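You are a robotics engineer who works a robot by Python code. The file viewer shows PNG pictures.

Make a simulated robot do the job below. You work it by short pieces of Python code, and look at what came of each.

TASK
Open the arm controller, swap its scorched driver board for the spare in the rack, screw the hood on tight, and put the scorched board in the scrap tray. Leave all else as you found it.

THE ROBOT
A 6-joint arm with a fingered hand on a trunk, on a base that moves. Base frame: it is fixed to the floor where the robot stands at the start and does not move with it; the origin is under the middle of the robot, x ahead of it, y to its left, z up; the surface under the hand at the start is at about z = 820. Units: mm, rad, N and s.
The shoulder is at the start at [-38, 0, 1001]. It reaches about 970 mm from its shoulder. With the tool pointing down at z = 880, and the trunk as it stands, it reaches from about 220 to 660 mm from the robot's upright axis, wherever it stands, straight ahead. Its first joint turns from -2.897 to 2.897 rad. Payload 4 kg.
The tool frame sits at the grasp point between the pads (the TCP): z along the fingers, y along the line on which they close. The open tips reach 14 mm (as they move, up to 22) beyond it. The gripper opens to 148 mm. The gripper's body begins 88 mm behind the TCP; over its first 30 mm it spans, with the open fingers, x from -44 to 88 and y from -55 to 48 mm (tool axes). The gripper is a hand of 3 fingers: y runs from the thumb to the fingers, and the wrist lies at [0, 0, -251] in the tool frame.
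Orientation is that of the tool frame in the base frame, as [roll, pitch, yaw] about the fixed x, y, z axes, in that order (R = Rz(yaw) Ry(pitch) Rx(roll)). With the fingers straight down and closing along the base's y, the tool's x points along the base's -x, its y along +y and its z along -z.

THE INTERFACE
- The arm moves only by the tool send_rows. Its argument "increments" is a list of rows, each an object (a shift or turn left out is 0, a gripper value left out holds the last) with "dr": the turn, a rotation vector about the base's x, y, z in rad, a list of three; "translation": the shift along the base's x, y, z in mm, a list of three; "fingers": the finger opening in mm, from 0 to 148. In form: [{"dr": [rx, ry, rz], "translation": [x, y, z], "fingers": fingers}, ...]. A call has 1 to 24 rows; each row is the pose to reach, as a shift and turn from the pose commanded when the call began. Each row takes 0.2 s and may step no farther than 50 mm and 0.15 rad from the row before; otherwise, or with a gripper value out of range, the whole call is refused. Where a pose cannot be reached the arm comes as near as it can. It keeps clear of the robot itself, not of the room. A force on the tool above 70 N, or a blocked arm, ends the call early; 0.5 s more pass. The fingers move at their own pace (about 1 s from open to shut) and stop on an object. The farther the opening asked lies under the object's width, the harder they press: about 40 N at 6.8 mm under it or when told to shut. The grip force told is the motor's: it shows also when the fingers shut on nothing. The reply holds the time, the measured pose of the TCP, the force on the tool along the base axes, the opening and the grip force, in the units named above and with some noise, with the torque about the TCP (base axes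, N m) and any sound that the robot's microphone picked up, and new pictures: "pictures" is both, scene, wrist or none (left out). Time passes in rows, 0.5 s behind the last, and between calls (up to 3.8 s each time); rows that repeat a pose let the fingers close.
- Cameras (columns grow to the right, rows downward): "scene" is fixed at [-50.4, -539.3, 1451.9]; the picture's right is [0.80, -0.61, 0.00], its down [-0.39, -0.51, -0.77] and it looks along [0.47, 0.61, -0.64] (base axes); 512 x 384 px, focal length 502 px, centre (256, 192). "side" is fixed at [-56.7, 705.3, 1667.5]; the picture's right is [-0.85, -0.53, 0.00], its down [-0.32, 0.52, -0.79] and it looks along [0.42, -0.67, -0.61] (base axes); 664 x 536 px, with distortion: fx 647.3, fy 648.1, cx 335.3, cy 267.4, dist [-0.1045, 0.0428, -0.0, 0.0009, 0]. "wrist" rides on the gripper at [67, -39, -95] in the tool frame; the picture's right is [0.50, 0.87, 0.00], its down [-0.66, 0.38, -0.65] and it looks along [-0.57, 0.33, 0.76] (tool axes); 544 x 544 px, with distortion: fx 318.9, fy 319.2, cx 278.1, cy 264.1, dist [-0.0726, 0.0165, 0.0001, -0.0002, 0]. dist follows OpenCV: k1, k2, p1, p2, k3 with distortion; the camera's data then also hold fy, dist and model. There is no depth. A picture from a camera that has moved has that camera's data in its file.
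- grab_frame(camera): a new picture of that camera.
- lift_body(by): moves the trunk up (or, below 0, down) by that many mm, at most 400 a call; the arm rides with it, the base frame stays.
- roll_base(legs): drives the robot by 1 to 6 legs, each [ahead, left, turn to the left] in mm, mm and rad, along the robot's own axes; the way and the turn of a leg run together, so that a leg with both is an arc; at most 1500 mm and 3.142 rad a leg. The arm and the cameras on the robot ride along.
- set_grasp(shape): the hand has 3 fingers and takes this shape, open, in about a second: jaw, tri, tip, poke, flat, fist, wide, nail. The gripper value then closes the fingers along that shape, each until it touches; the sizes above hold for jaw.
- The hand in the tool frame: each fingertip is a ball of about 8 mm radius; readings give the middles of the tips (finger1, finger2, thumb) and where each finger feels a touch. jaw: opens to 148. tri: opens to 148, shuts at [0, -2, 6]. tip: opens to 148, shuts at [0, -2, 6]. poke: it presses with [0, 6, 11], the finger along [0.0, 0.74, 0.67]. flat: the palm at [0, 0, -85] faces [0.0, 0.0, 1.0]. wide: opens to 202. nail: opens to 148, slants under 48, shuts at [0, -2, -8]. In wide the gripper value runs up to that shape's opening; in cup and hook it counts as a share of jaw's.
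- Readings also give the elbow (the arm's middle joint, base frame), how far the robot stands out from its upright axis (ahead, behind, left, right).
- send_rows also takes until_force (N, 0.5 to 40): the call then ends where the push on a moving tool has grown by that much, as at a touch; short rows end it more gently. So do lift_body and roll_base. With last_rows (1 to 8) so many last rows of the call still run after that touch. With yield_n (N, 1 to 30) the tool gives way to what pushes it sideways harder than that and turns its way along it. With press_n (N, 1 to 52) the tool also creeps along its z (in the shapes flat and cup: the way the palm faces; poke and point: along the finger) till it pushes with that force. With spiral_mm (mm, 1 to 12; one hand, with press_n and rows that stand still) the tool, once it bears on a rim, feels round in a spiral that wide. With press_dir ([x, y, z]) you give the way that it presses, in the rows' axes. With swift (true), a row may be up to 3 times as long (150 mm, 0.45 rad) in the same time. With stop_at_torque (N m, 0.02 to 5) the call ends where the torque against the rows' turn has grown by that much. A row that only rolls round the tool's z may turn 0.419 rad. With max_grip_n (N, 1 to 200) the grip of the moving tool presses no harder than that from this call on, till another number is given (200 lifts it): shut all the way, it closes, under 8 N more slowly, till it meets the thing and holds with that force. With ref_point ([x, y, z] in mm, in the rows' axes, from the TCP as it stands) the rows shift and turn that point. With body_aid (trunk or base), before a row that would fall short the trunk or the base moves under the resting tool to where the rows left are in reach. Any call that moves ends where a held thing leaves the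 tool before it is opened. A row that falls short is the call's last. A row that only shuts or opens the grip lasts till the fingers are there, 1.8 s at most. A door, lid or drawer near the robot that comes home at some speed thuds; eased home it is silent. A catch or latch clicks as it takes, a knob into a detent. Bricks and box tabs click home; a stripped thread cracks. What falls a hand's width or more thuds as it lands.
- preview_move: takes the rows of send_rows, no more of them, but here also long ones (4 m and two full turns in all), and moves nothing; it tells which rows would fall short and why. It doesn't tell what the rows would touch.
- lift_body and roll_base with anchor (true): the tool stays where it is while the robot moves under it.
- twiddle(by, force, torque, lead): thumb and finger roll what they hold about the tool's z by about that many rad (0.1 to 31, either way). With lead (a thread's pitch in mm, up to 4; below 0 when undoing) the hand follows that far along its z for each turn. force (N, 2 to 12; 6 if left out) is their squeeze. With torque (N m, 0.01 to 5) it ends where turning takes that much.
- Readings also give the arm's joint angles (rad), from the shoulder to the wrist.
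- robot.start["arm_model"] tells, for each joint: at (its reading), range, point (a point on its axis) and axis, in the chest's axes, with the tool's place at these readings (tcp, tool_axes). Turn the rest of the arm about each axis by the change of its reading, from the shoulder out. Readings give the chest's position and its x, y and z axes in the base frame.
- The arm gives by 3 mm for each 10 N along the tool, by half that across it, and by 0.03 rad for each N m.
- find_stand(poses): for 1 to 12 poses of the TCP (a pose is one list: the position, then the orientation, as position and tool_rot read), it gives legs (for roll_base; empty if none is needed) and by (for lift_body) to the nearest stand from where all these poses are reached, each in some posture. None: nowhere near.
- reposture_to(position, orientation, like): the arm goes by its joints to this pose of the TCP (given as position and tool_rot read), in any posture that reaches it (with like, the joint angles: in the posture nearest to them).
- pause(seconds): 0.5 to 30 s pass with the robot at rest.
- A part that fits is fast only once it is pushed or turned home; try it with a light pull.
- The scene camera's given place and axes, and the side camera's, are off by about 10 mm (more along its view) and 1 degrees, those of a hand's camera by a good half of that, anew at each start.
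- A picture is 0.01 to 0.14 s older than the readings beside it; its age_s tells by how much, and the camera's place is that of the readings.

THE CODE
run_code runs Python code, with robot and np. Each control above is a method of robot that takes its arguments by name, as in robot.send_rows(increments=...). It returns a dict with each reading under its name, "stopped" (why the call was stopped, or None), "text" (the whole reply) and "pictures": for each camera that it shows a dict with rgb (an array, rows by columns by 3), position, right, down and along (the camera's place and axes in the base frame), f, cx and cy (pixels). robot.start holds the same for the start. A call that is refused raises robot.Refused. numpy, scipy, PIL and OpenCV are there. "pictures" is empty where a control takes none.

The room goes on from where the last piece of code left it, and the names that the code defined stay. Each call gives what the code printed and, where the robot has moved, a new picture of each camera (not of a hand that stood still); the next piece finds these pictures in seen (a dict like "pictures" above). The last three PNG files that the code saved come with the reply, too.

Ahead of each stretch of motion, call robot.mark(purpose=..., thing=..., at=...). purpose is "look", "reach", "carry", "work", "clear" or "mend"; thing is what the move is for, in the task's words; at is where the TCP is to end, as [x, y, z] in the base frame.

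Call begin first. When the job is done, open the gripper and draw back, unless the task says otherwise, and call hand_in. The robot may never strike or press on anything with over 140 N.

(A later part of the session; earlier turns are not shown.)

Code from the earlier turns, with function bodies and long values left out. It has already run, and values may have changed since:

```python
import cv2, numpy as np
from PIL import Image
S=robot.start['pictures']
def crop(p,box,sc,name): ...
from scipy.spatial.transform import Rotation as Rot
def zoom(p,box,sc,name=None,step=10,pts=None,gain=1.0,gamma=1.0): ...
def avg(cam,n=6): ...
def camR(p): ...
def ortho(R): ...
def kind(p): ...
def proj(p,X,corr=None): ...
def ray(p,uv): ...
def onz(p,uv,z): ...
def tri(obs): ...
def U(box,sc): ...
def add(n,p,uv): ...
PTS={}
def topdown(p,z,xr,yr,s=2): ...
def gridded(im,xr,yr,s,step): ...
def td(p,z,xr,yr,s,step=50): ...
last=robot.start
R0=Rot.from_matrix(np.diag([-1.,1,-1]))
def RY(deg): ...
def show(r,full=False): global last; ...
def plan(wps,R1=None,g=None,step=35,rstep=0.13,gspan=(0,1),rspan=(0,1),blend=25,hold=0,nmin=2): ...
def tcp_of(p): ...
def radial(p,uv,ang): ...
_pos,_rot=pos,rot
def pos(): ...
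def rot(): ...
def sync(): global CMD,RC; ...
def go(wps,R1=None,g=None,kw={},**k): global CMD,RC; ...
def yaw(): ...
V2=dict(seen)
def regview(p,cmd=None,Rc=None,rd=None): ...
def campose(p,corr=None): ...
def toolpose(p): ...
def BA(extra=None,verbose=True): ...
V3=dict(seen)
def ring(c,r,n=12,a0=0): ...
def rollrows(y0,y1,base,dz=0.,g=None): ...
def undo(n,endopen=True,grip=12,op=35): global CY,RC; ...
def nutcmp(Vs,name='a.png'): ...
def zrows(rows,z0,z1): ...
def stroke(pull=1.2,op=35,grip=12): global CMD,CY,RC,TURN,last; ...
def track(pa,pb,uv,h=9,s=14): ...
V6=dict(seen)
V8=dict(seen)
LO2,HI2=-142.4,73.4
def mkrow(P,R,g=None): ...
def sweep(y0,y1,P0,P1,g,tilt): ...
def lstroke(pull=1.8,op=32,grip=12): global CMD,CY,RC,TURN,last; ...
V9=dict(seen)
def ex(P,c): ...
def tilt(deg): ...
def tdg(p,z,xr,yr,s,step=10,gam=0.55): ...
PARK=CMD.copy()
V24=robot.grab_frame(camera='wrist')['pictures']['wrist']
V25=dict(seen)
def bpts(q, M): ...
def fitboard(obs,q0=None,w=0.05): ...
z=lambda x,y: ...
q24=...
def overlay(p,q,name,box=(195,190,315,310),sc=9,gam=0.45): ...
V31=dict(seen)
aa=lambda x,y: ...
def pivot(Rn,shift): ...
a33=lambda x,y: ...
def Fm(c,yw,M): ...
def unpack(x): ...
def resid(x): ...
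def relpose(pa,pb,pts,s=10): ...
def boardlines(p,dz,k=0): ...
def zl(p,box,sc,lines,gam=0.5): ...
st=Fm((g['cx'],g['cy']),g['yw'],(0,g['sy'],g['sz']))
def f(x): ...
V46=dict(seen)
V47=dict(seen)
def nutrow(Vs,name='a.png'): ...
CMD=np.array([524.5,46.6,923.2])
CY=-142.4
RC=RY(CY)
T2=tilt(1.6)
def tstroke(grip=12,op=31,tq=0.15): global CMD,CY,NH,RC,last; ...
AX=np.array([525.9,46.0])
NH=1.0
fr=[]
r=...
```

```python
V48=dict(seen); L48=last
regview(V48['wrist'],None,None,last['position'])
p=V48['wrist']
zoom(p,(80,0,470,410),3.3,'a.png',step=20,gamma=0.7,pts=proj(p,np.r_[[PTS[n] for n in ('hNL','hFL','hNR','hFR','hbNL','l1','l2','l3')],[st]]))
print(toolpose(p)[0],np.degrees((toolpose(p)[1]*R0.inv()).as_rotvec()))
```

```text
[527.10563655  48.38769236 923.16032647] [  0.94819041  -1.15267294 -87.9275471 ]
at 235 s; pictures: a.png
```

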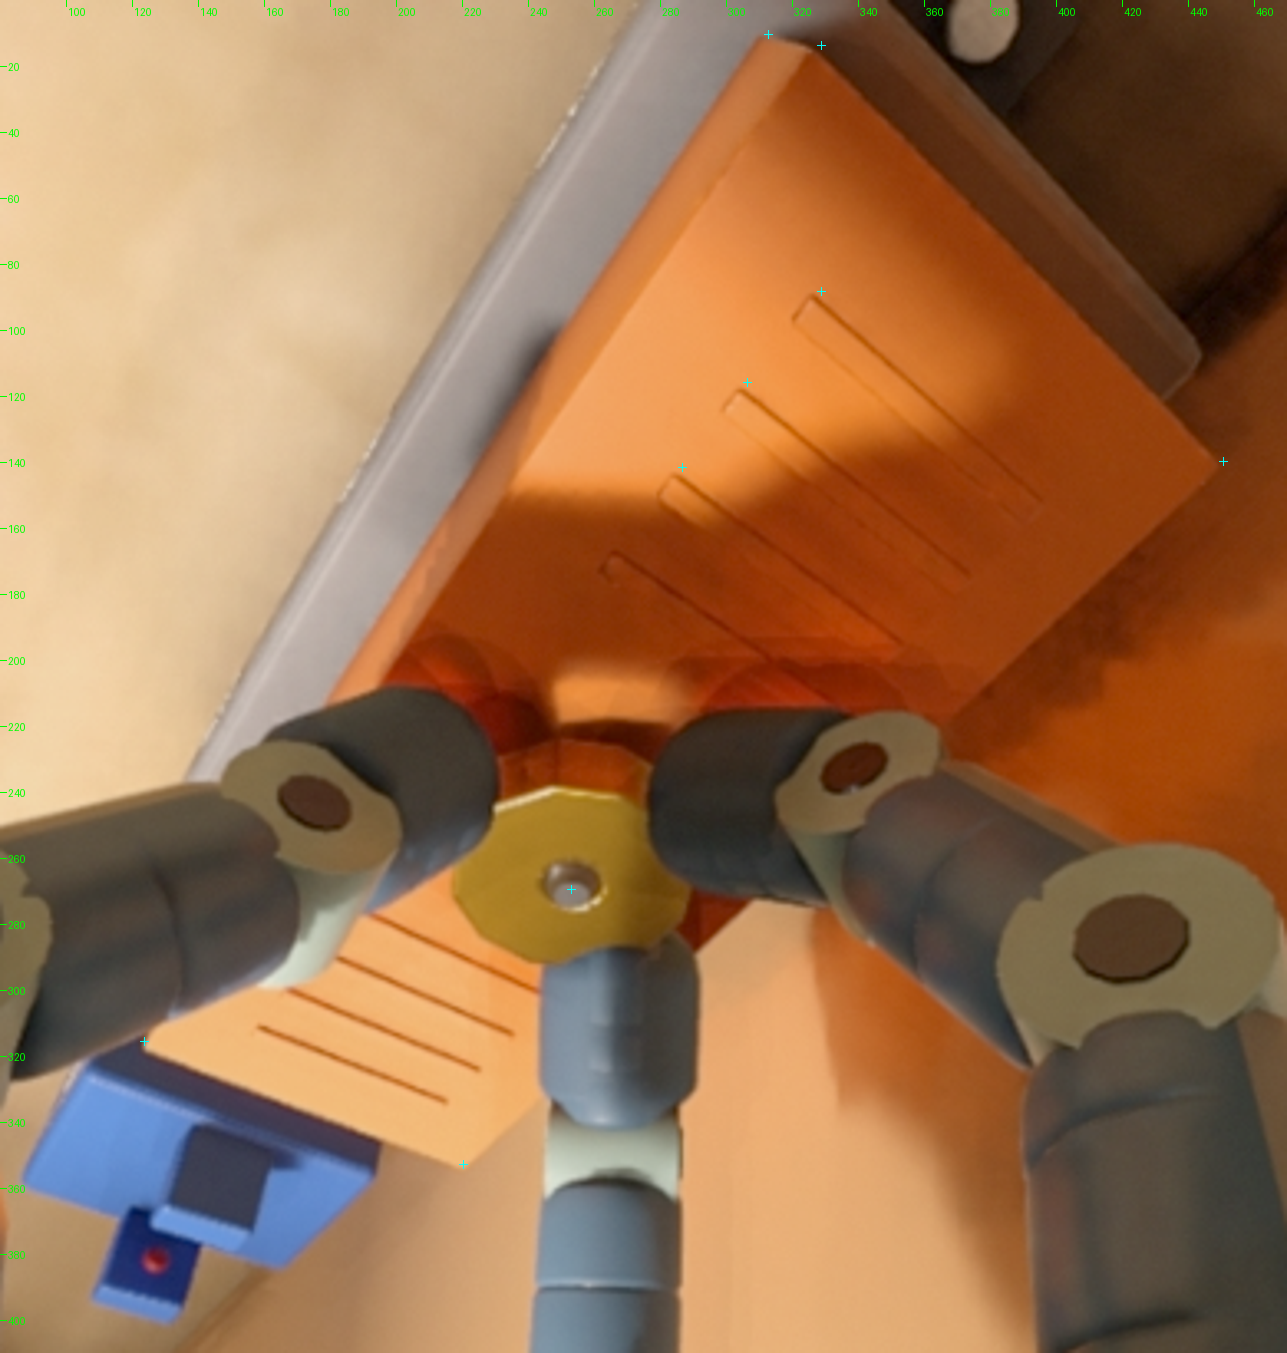

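```python
CMD=np.array([526.75,47.75,922.7]); RC=_rot()
PT=np.array([526.3,46.3,921.5])
rows=[{'fingers':32}]+plan([PT],RY(-64),None,rstep=0.149)
for q in rows: q['fingers']=32
rows+=[dict(rows[-1],fingers=14)]*2
r=show(robot.send_rows(increments=rows,max_grip_n=28)); CMD=PT.copy(); RC=RY(-64)
V49=robot.grab_frame(camera='wrist')['pictures']; L49=last
rows=[mkrow(PT,RY(-64-3.5*i)) for i in range(1,15)]
r=show(robot.send_rows(increments=rows,stop_at_torque=0.25),True)
V50=robot.grab_frame(camera='wrist')['pictures']
regview(V49['wrist'],PT,RY(-64),L49['position']); regview(V50['wrist'],PT,None,last['position'])
W=Image.new('RGB',(1500,1000))
for i,V in enumerate([V2,V48,V49,V50]): W.paste(tdg(V['wrist'],917.5,(506,546),(26,66),12.5,10,0.8),(500*(i%3),500*(i//3)))
W.save('a.png')
```

```text
t 239.8 pos [525.3, 44.8, 920.6] rv [  0.2  -0.2 -63.9] F [-1.0, 1.1, 0.1] T [0.0, -0.03, 0.01] gap 24.1 gf 27.9 stop None
    {'mean force': [-0.8, 0.19, -0.32], 'fingertips': [[16.7, 7.1, 4.4], [-16.1, 9.4, 4.2], [0.0, -16.0, 4.4]], 'touch': [[11.4, 5.6, 3.4], [-13.2, 6.7, 5.1], [-1.6, -11.4, 3.4]], "joints allow a turn about the tool's z of": [3.316, -2.618]}
t: 241.6
position: [525.0, 44.6, 920.6]
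tool_rot: [3.139, -0.001, 1.771]
force: [-0.4, 0.5, -0.6]
wrist_torque: [-0.01, -0.01, 0.3]
finger_gap: 24.2
finger_force: 28.4
shape: tip
fingertips: [[17.7, 5.4, 3.5], [-14.1, 12.1, 4.8], [0.0, -16.0, 4.4]]
touch: [[12.7, 5.3, 4.1], [-12.7, 9.1, 5.4], [0.0, -10.8, 5.1]]
joint angles: [-0.087, 0.386, 0.0, 1.452, -0.019, 1.103, -0.106]
elbow: [201.1, 15.9, 1292.0]
joints allow a turn about the tool's z of: [2.967, -2.793]
trunk travel left (down, up): [-150.0, 167.0]
robot x, y, heading: [-0.7, 1.4, 0.005]
stands out: [575.0, 316.0, 357.0, 260.0]
chest position: [-67.4, 0.0, 1006.4]
chest axes: [[0.9806, 0.0, -0.196], [0.0, 1.0, -0.0001], [0.196, 0.0001, 0.9806]]
stopped in row 5: the torque grew by the amount asked; the commanded pose is now the measured one
at 242 s; pictures: scene, wrist, side, a.png
```

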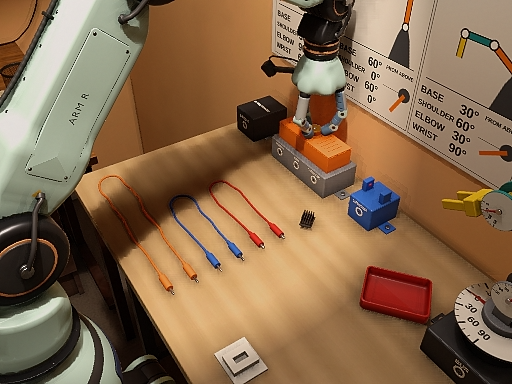

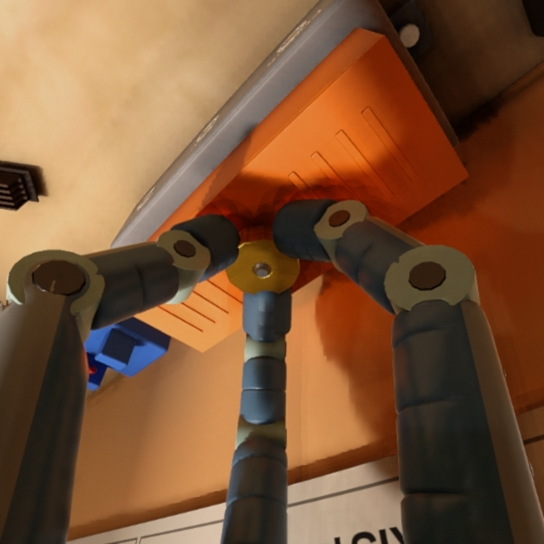

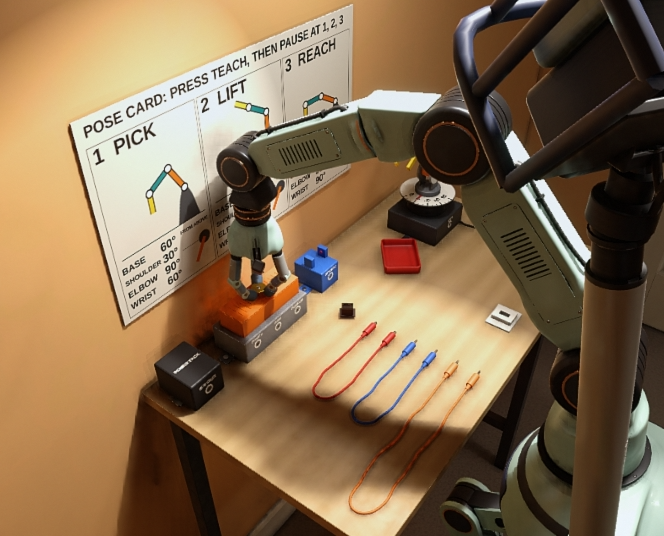

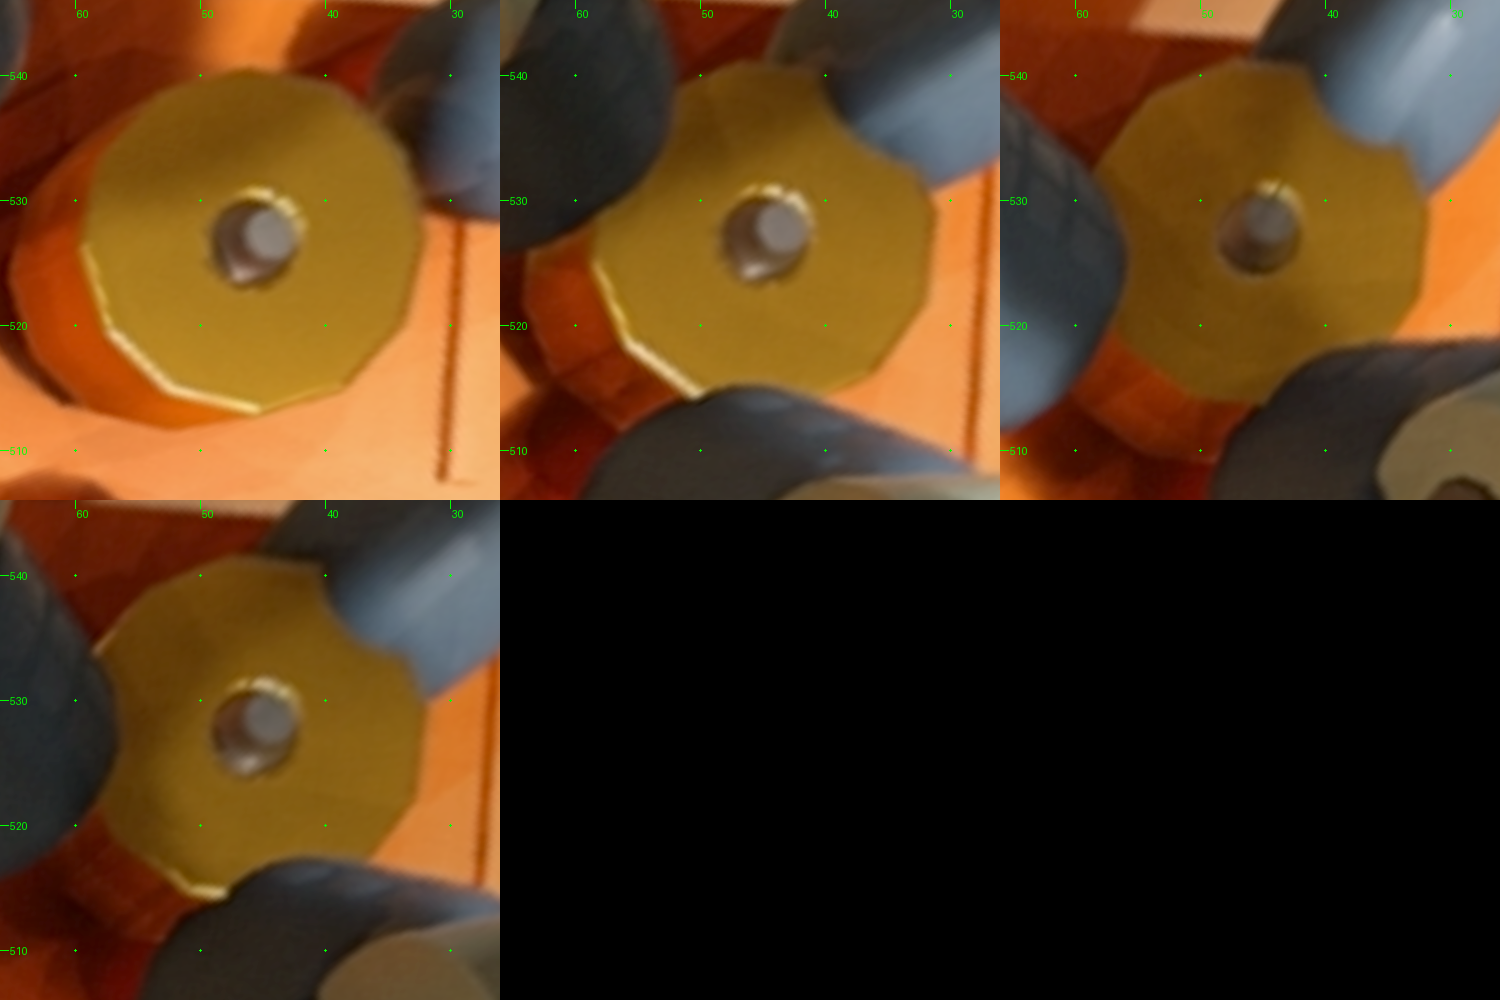

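```python
V51=dict(seen)
W=Image.new('RGB',(1500,1300))
W.paste(zoom(V51['scene'],(350,255,445,330),7.8,gamma=0.7),(0,0)); W.paste(zoom(V51['side'],(370,228,434,282),11.5,gamma=0.7),(750,0))
W.paste(zoom(S['scene'],(430,170,512,250),8,gamma=0.7),(0,640)); W.paste(zoom(S['side'],(385,115,465,195),8,gamma=0.7),(750,640)); W.save('a.png')
V24r=dict(V24); regview(V24r,PARK,RY(-60),[417,-65,842.9]); Pp,Rp=toolpose(V24r); print('scorched',Pp+Rp.apply(q24[:3]))
W=Image.new('RGB',(1500,500))
for i,p in enumerate((V25['wrist'],V31['wrist'],V51['side'])): W.paste(tdg(p,842.2,(386,436),(-93,-43),10,10,0.5),(500*i,0))
W.save('b.png')
```

```text
scorched [411.88819784 -67.64716553 842.2857485 ]
at 242 s; pictures: a.png, b.png
```

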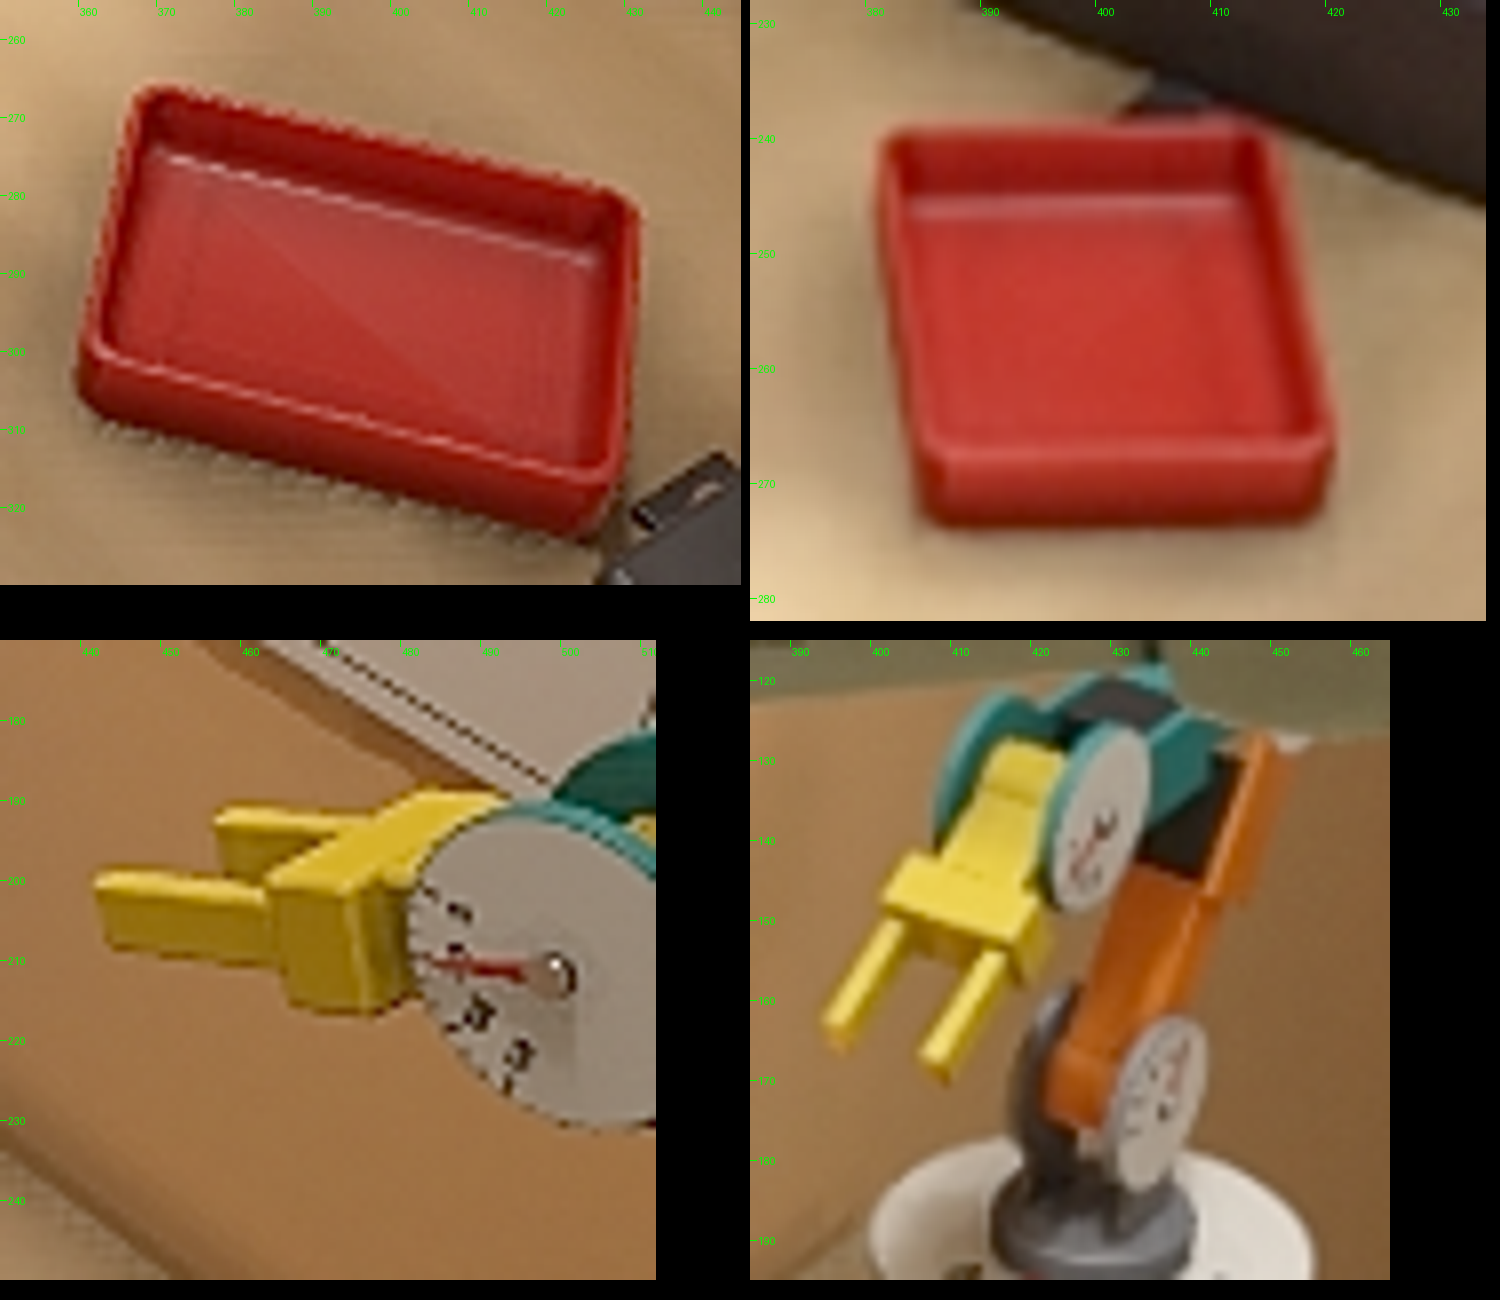

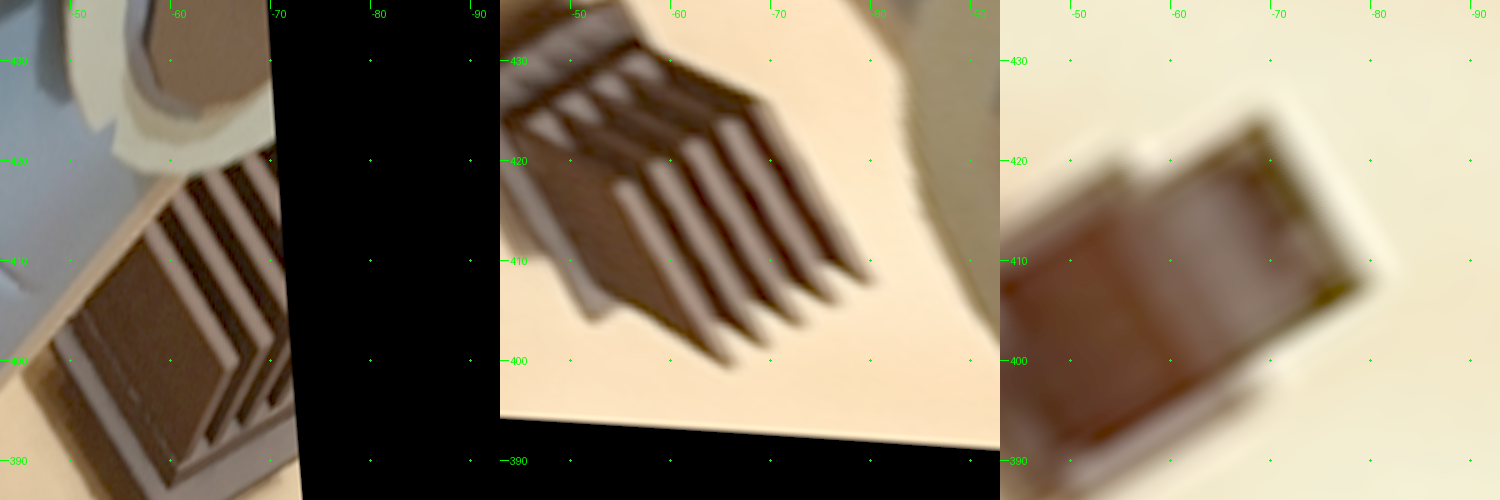

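```python
s_=U((350,255),7.8); d_=lambda x,y:np.array([370+(x-750)/11.5,228+y/11.5])
TR=np.array([tri([(V51['scene'],s_(*a_)),(V51['side'],d_(*b_))]) for a_,b_ in [((148,96),(936,447)),((628,203),(890,138)),((608,472),(1258,128)),((95,345),(1322,440))]]); print(TR.round(1),TR.mean(0).round(1))
s_=lambda x,y:np.array([430+x/8,170+(y-640)/8]); d_=lambda x,y:np.array([385+(x-750)/8,115+(y-640)/8])
for a_,b_ in [((100,880),(932,1056)),((220,817),(835,1027)),((552,975),(1104,830))]: print(tri([(S['scene'],s_(*a_)),(S['side'],d_(*b_))]).round(0))
CMD=np.array([526.0,46.0,921.3]); RC=RY(-78.5)
robot.mark(purpose='clear',thing="the hood's thumb nut",at=[524,45,945])
r=show(robot.send_rows(increments=[{'fingers':36}]))
PSC=np.array([412.3,-67.4,843.6])
robot.mark(purpose='reach',thing="the scorched driver board",at=PSC.tolist())
go([CMD+[0,0,28],[450,-30,935],np.r_[PSC[:2],890],PSC],RY(-60),42,rspan=(0.25,0.75),gspan=(0.3,0.6),blend=22,step=30)
```

```text
[[ 409.2 -215.3  837.1]
 [ 462.3 -292.6  837.2]
 [ 405.5 -331.   838.5]
 [ 352.8 -252.9  838.3]] [ 407.5 -272.9  837.8]
[ 416. -295. 1028.]
[ 444. -297. 1027.]
[ 408. -366. 1062.]
t 243.4 pos [525.0, 44.5, 920.6] rv [  0.1  -0.1 -78.9] F [0.2, -0.3, 2.7] T [-0.05, -0.02, 0.04] gap 34.7 gf 0.1 stop None
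    {'mean force': [0.08, 0.13, 0.62], 'fingertips': [[22.0, 8.8, 5.3], [-19.3, 15.7, 4.7], [-0.5, -20.8, 4.9]], 'touch': [None, [-20.5, 10.6, 13.8], None], "joints allow a turn about the tool's z of": [2.967, -2.793]}
rows 11
t 246.1 pos [412.1, -68.5, 842.4] rv [  0.3  -0.2 -60.3] F [-0.3, 0.5, 0.3] T [0.0, 0.04, -0.01] gap 42.7 gf 0.0 stop None
    {'fingertips': [[24.7, 12.9, 5.5], [-24.5, 14.0, 5.2], [0.3, -28.8, 6.7]], "joints allow a turn about the tool's z of": [3.665, -2.269]}
at 246 s; pictures: scene, wrist, side
```

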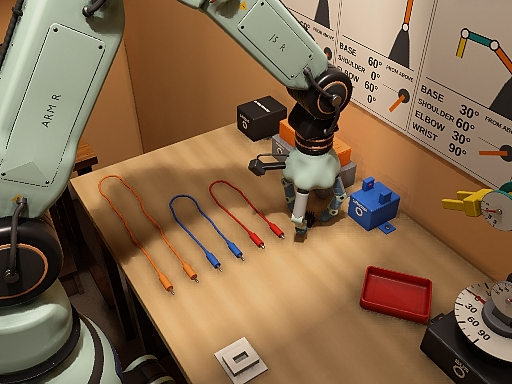

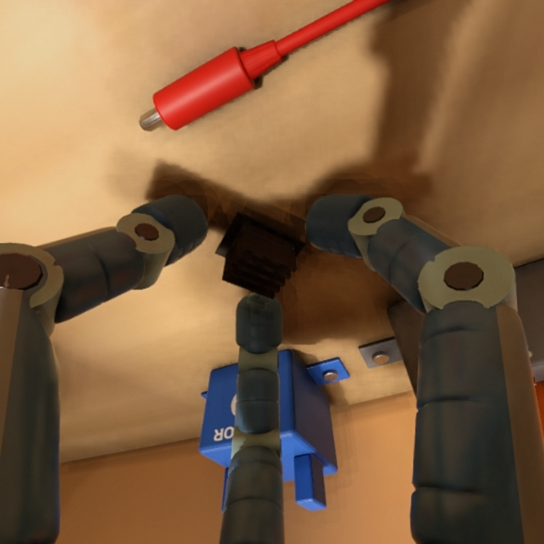

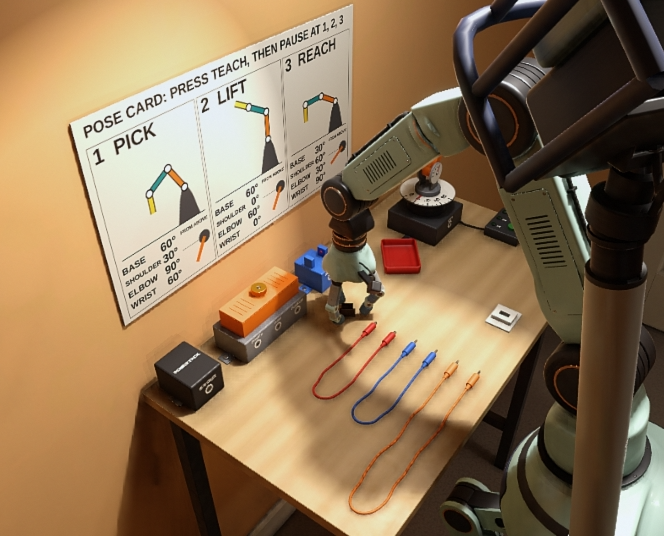

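```python
print(CMD,RC)
from PIL import Image
for c in ('scene','side','wrist'):
    p=robot.grab_frame(camera=c)
    pp=p['pictures'][c] if 'pictures' in p else p
    Image.fromarray(np.asarray(pp['rgb']).astype('uint8')).resize((pp['rgb'].shape[1]*2,pp['rgb'].shape[0]*2),Image.LANCZOS).save(f'now_{c}.png')
print(last['text'])
```

```text
[412.3 -67.4 843.6] Rotation.from_matrix(array([[-0.5      ,  0.8660254,  0.       ],
                            [ 0.8660254,  0.5      ,  0.       ],
                            [ 0.       ,  0.       , -1.       ]]))
t: 246.1
position: [412.1, -68.5, 842.4]
tool_rot: [3.135, 0.0, 2.09]
force: [-0.3, 0.5, 0.3]
wrist_torque: [0.0, 0.04, -0.01]
finger_gap: 42.7
finger_force: 0.0
shape: tip
fingertips: [[24.7, 12.9, 5.5], [-24.5, 14.0, 5.2], [0.3, -28.8, 6.7]]
joint angles: [0.162, 0.243, 0.0, 1.969, 0.051, 0.731, -0.714]
elbow: [153.6, -19.8, 1324.7]
joints allow a turn about the tool's z of: [3.665, -2.269]
trunk travel left (down, up): [-150.0, 167.0]
robot x, y, heading: [-0.7, 1.4, 0.005]
stands out: [474.0, 316.0, 357.0, 260.0]
chest position: [-67.4, -0.1, 1006.4]
chest axes: [[0.9806, 0.0, -0.1961], [0.0, 1.0, 0.0], [0.1961, 0.0, 0.9806]]
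at 246 s; pictures: now_scene.png, now_side.png, now_wrist.png
```

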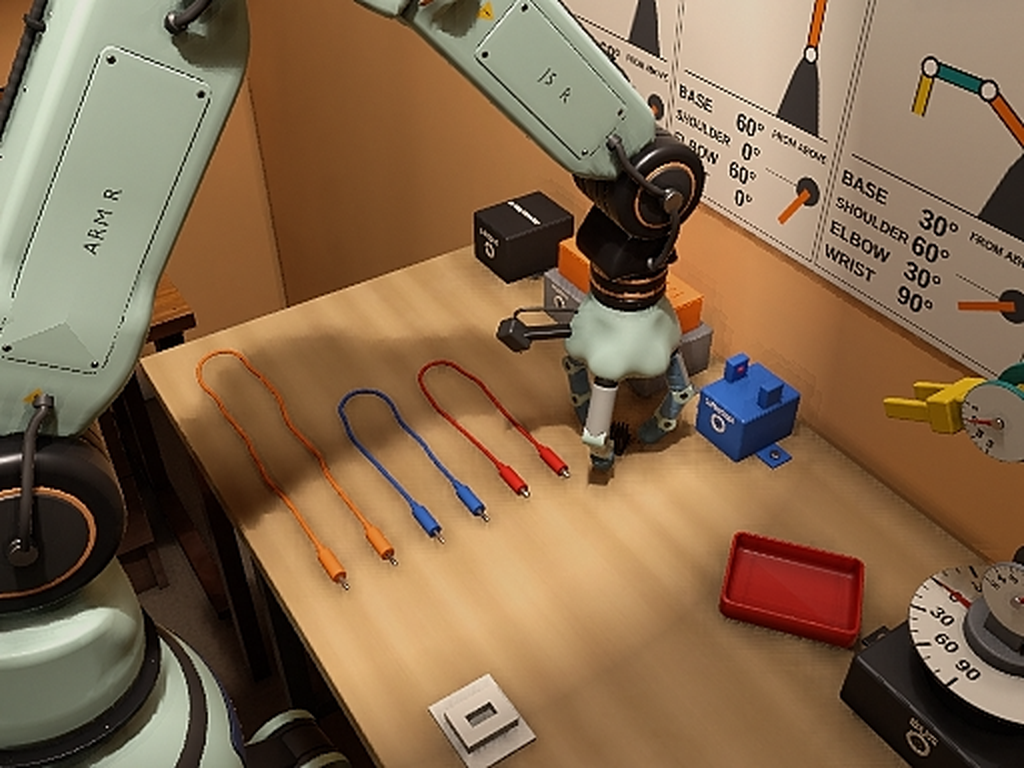

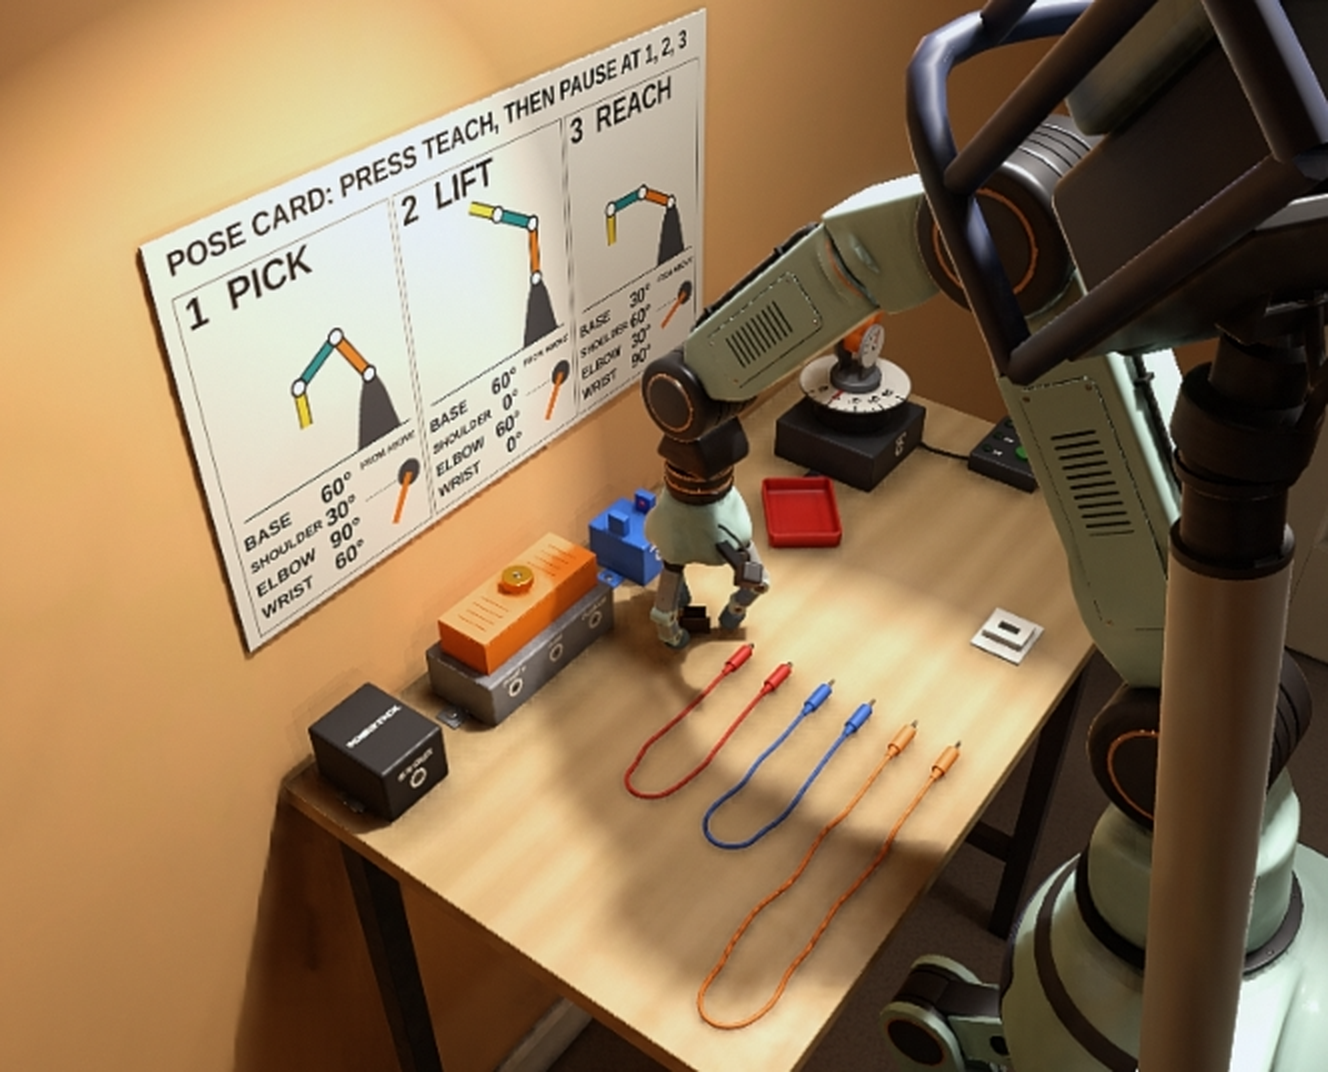

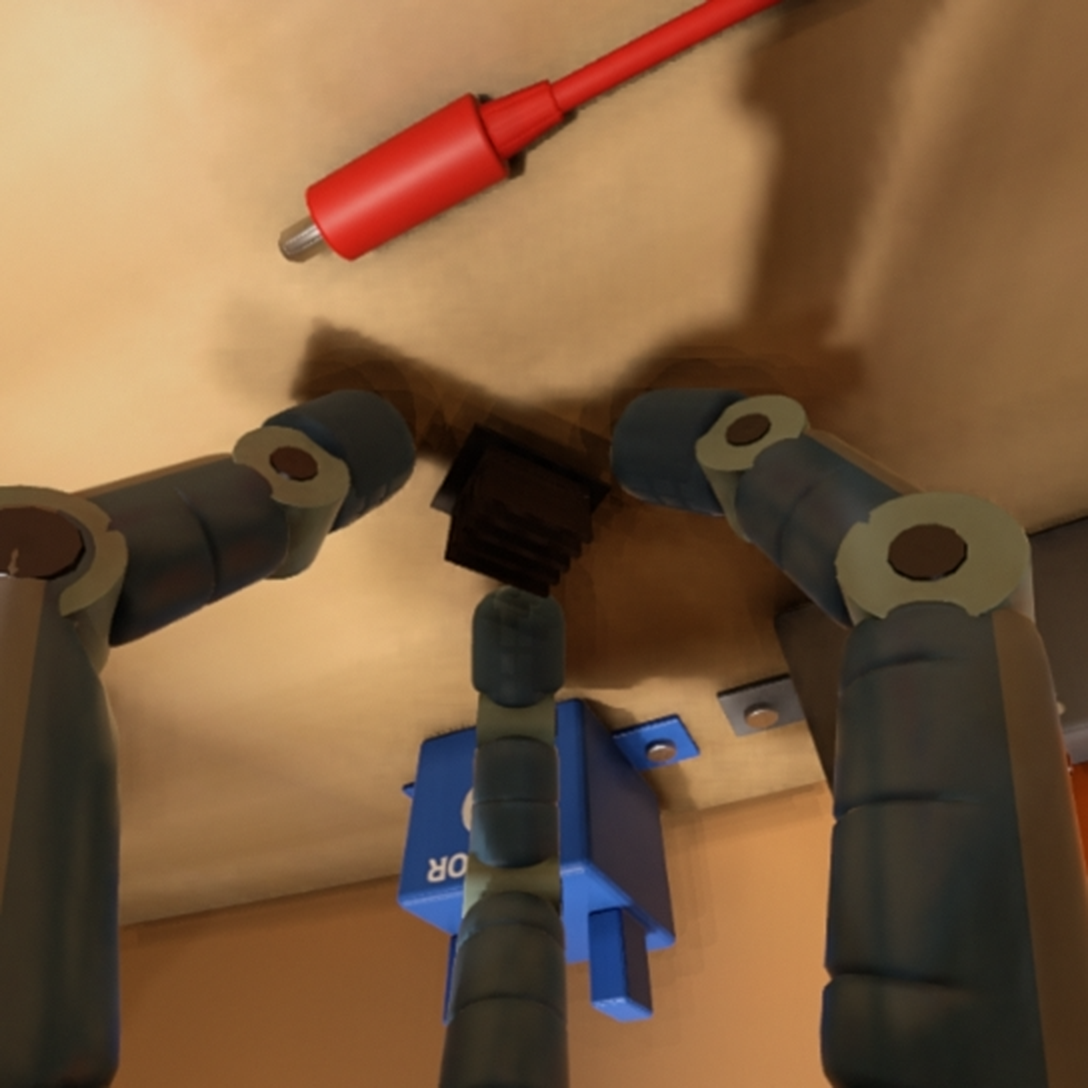

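```python
robot.mark(purpose='reach',thing='scorched driver board',at=[412.3,-67.4,843.6])
r=show(robot.send_rows(increments=[{'fingers':30},{'fingers':6},{'fingers':6}],max_grip_n=10))
print(r['text'])
```

```text
t 248.4 pos [411.8, -68.7, 842.5] rv [  0.2  -0.1 -60.4] F [-0.4, 0.1, 0.0] T [-0.01, 0.0, 0.0] gap 18.8 gf 10.2 stop None
    {'mean force': [0.0, 0.01, -0.04], 'fingertips': [[15.8, 8.0, 4.5], [-14.2, 8.2, 5.3], [-0.2, -12.1, 3.9]], 'touch': [[9.9, 9.7, 4.7], [-7.7, 7.5, 6.0], [-0.9, -6.1, 4.3]], "joints allow a turn about the tool's z of": [3.665, -2.269]}
t: 248.4
position: [411.8, -68.7, 842.5]
tool_rot: [3.137, 0.0, 2.087]
force: [-0.4, 0.1, 0.0]
mean force: [0.0, 0.01, -0.04]
wrist_torque: [-0.01, 0.0, 0.0]
finger_gap: 18.8
finger_force: 10.2
shape: tip
fingertips: [[15.8, 8.0, 4.5], [-14.2, 8.2, 5.3], [-0.2, -12.1, 3.9]]
touch: [[9.9, 9.7, 4.7], [-7.7, 7.5, 6.0], [-0.9, -6.1, 4.3]]
joint angles: [0.162, 0.243, 0.0, 1.97, 0.051, 0.731, -0.716]
elbow: [154.8, -19.6, 1324.1]
joints allow a turn about the tool's z of: [3.665, -2.269]
trunk travel left (down, up): [-150.0, 167.0]
robot x, y, heading: [-0.7, 1.4, 0.005]
stands out: [467.0, 316.0, 357.0, 260.0]
chest position: [-67.4, -0.1, 1006.4]
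chest axes: [[0.9806, 0.0, -0.1961], [0.0, 1.0, 0.0], [0.1961, 0.0, 0.9806]]
at 248 s; pictures: scene, wrist, side
```

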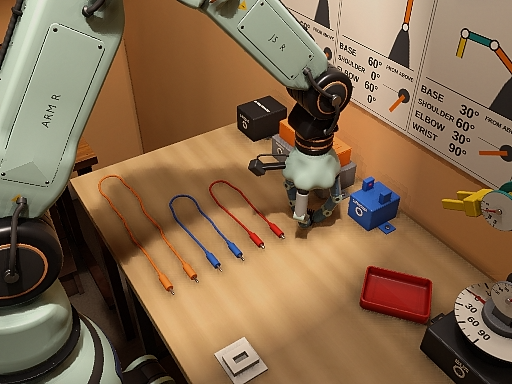

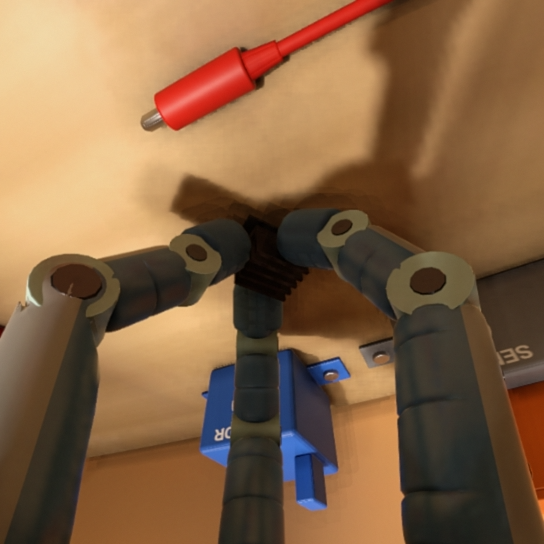

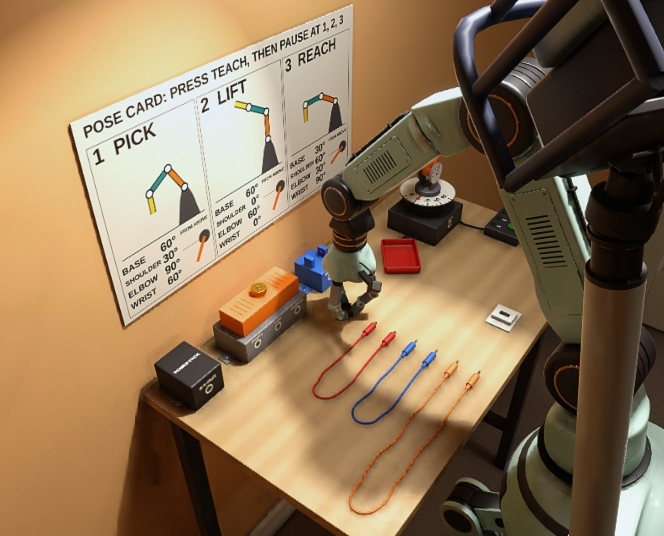

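```python
import cv2
cam=np.array([67,-39,-95.]); rr=np.array([.5,.87,0]); dd=np.array([-.66,.38,-.65]); aa=np.array([-.57,.33,.76])
K=np.array([[318.9,0,278.1],[0,319.2,264.1],[0,0,1]]); D=np.array([-0.0726,0.0165,0.0001,-0.0002,0])
def rayt(u,v):
    n=cv2.undistortPoints(np.array([[[u,v]]],float),K,D)[0,0]
    return n[0]*rr+n[1]*dd+aa
def onplane(u,v,fdir,half=9):
    f=np.array([np.cos(np.radians(fdir)),np.sin(np.radians(fdir)),0]); n=np.cross(f,[0,0,1]); n*=np.sign(n@cam)
    d=rayt(u,v); t=(half-n@cam)/(n@d); P=cam+t*d
    return round(P@f,1),round(P[2],1)
print('closed thumb', onplane(195,252,-90),onplane(77,280,-90))
print('closed f1', onplane(343,226,30),onplane(429,280,30))
print('open42 thumb', onplane(293/2,462/2,-90),onplane(30/2,540/2,-90))
print('open42 f1', onplane(748/2,428/2,30),onplane(928/2,552/2,30))
for d in (-90,30,150):
    v=RC.apply([np.cos(np.radians(d)),np.sin(np.radians(d)),0]); print(d,np.degrees(np.arctan2(v[1],v[0])))
zoom(seen['scene'],(340,170,512,340),6,'z_scene.png')
zoom(S['side'],(340,110,480,290),6,'z_side.png')
```

```text
closed thumb (np.float64(31.5), np.float64(-27.6)) (np.float64(52.4), np.float64(-49.6))
closed f1 (np.float64(28.2), np.float64(-12.9)) (np.float64(43.3), np.float64(-44.9))
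open42 thumb (np.float64(45.0), np.float64(-27.3)) (np.float64(62.7), np.float64(-52.3))
open42 f1 (np.float64(38.1), np.float64(-13.8)) (np.float64(49.9), np.float64(-47.2))
-90 -149.99999999999997
30 90.00000000000003
150 -29.999999999999993
at 248 s; pictures: z_scene.png, z_side.png
```

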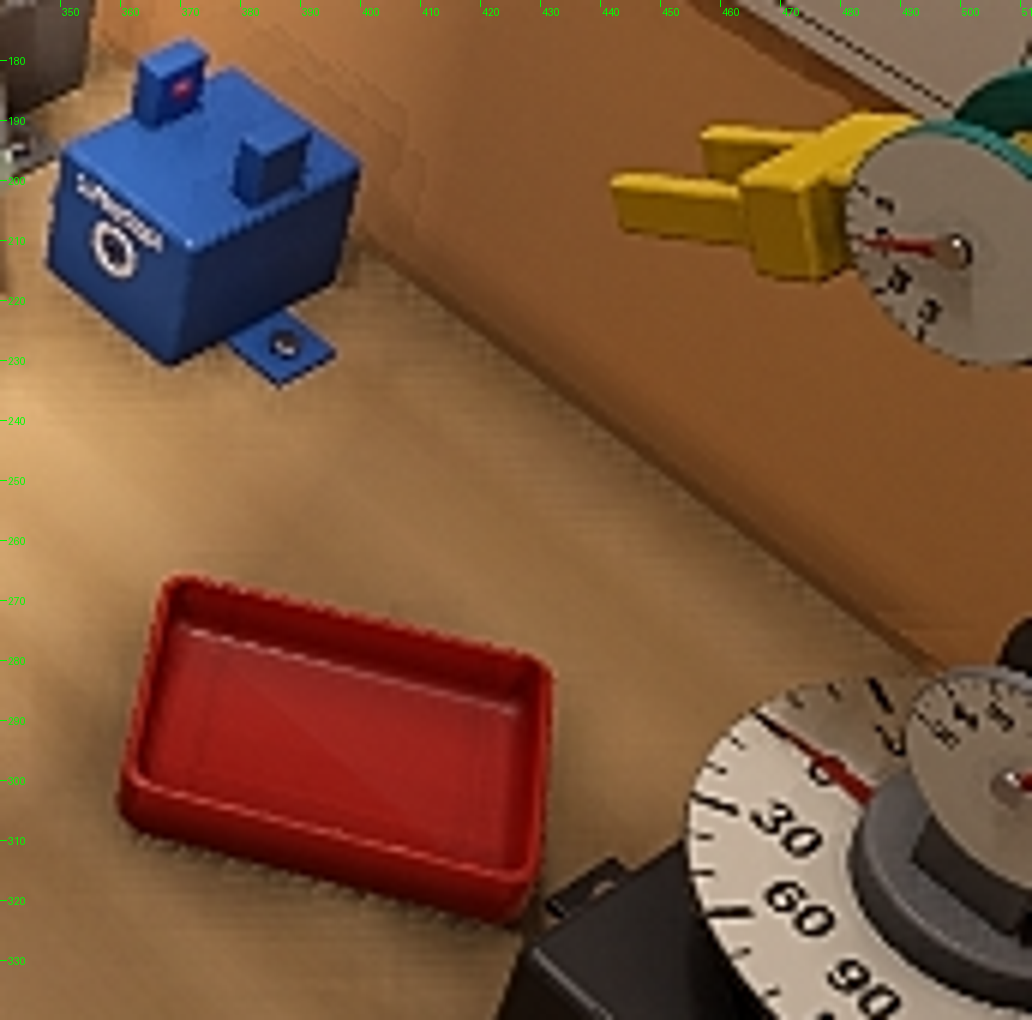

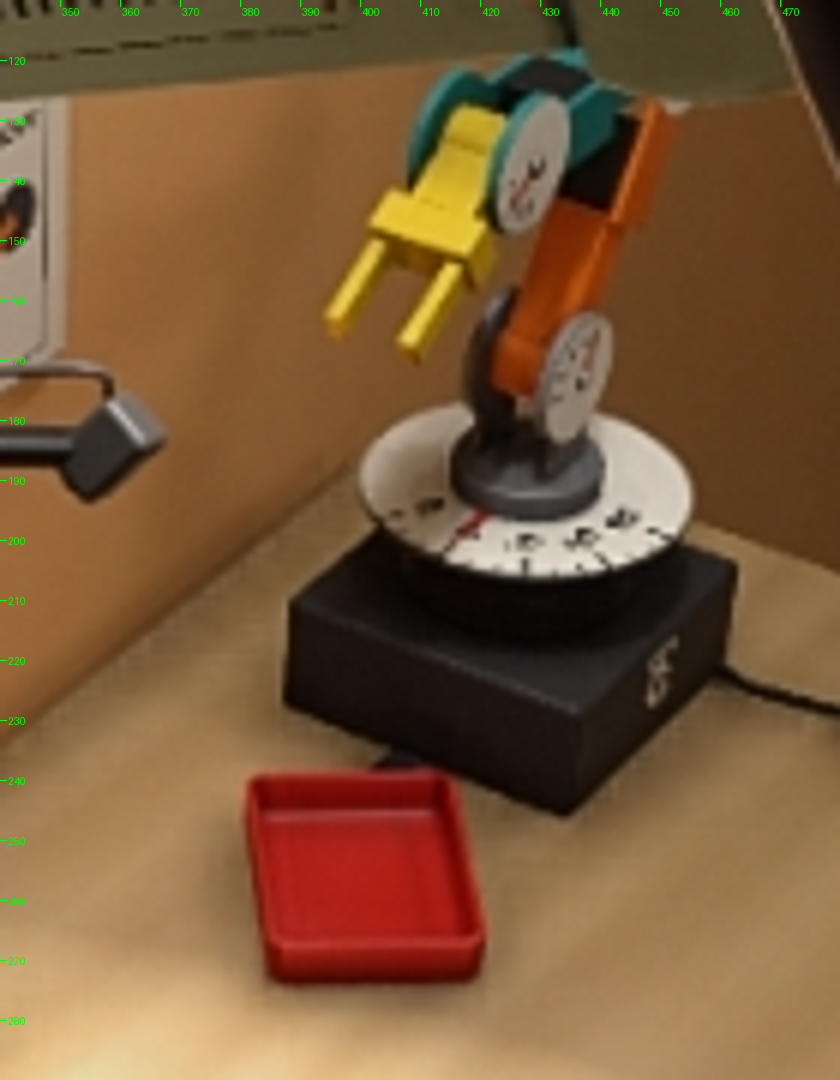

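```python
ax=np.array([np.cos(np.radians(-54.6)),np.sin(np.radians(-54.6)),0])
RT=Rot.from_rotvec(np.radians(13)*np.cross([0,0,1],-ax))*RY(-84.6)
PT=np.array([407.5,-273,0])-21*ax; PT[2]=871
print(PT, RT.apply([0,0,-1]))
wps=[[411,-70,876],[385,-205,876],PT]
rows=plan(wps,RT,None,step=30,rspan=(0.1,0.75),blend=22)
print(robot.preview_move(increments=rows)['text'])
robot.mark(purpose='carry',thing='scorched driver board to the scrap tray',at=[float(PT[0]),float(PT[1]),846.0])
r=go(wps,RT,None,step=30,rspan=(0.1,0.75),blend=22)
```

```text
[ 395.33509538 -255.88231629  871.        ] [-0.13030991  0.18336386  0.97437006]
every row is in reach
fingertips at the last pose, as now bent (base frame): [[402.0, -241.0, 863.0], [404.0, -271.0, 869.0], [383.0, -259.0, 865.0]]
rows 10
t 250.8 pos [395.2, -256.8, 869.4] rv [ -2.7 -13.9 -84.7] F [0.3, -0.1, 0.9] T [-0.01, 0.03, 0.0] gap 18.8 gf 9.7 stop None
    {'fingertips': [[14.9, 7.9, 3.9], [-14.2, 8.2, 5.3], [0.4, -11.5, 3.6]], 'touch': [[10.1, 8.4, 4.8], [-7.7, 8.2, 4.4], [-0.2, -5.9, 3.6]], "joints allow a turn about the tool's z of": [3.491, -2.443]}
at 251 s; pictures: scene, wrist, side
```

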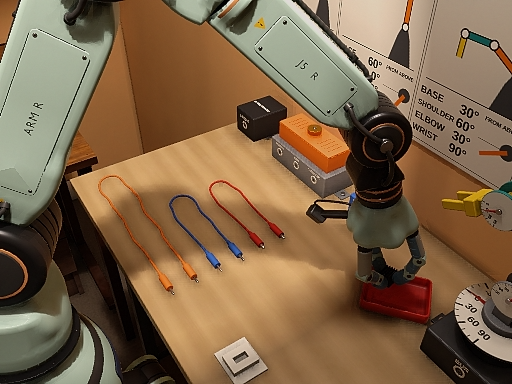

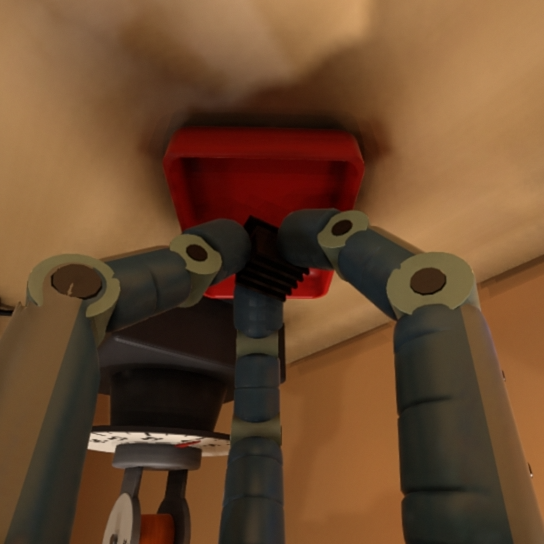

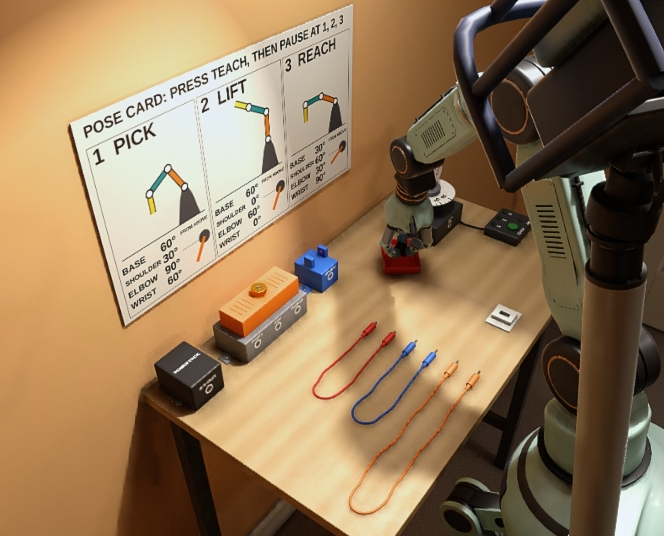

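```python
p=seen['wrist']
zoom(p,(140,100,390,320),4,'z_w.png',gamma=0.6)
for uv in [(165,152),(366,157),(325,297),(208,297)]:
    print(uv,onz(p,uv,838).round(1))
zoom(seen['scene'],(300,100,512,340),4,'z_scene.png')
```

```text
(165, 152) [ 350.8 -251.3  838. ]
(366, 157) [ 409.5 -211.9  838. ]
(325, 297) [ 463.3 -291.5  838. ]
(208, 297) [ 406.6 -331.   838. ]
at 251 s; pictures: z_w.png, z_scene.png
```

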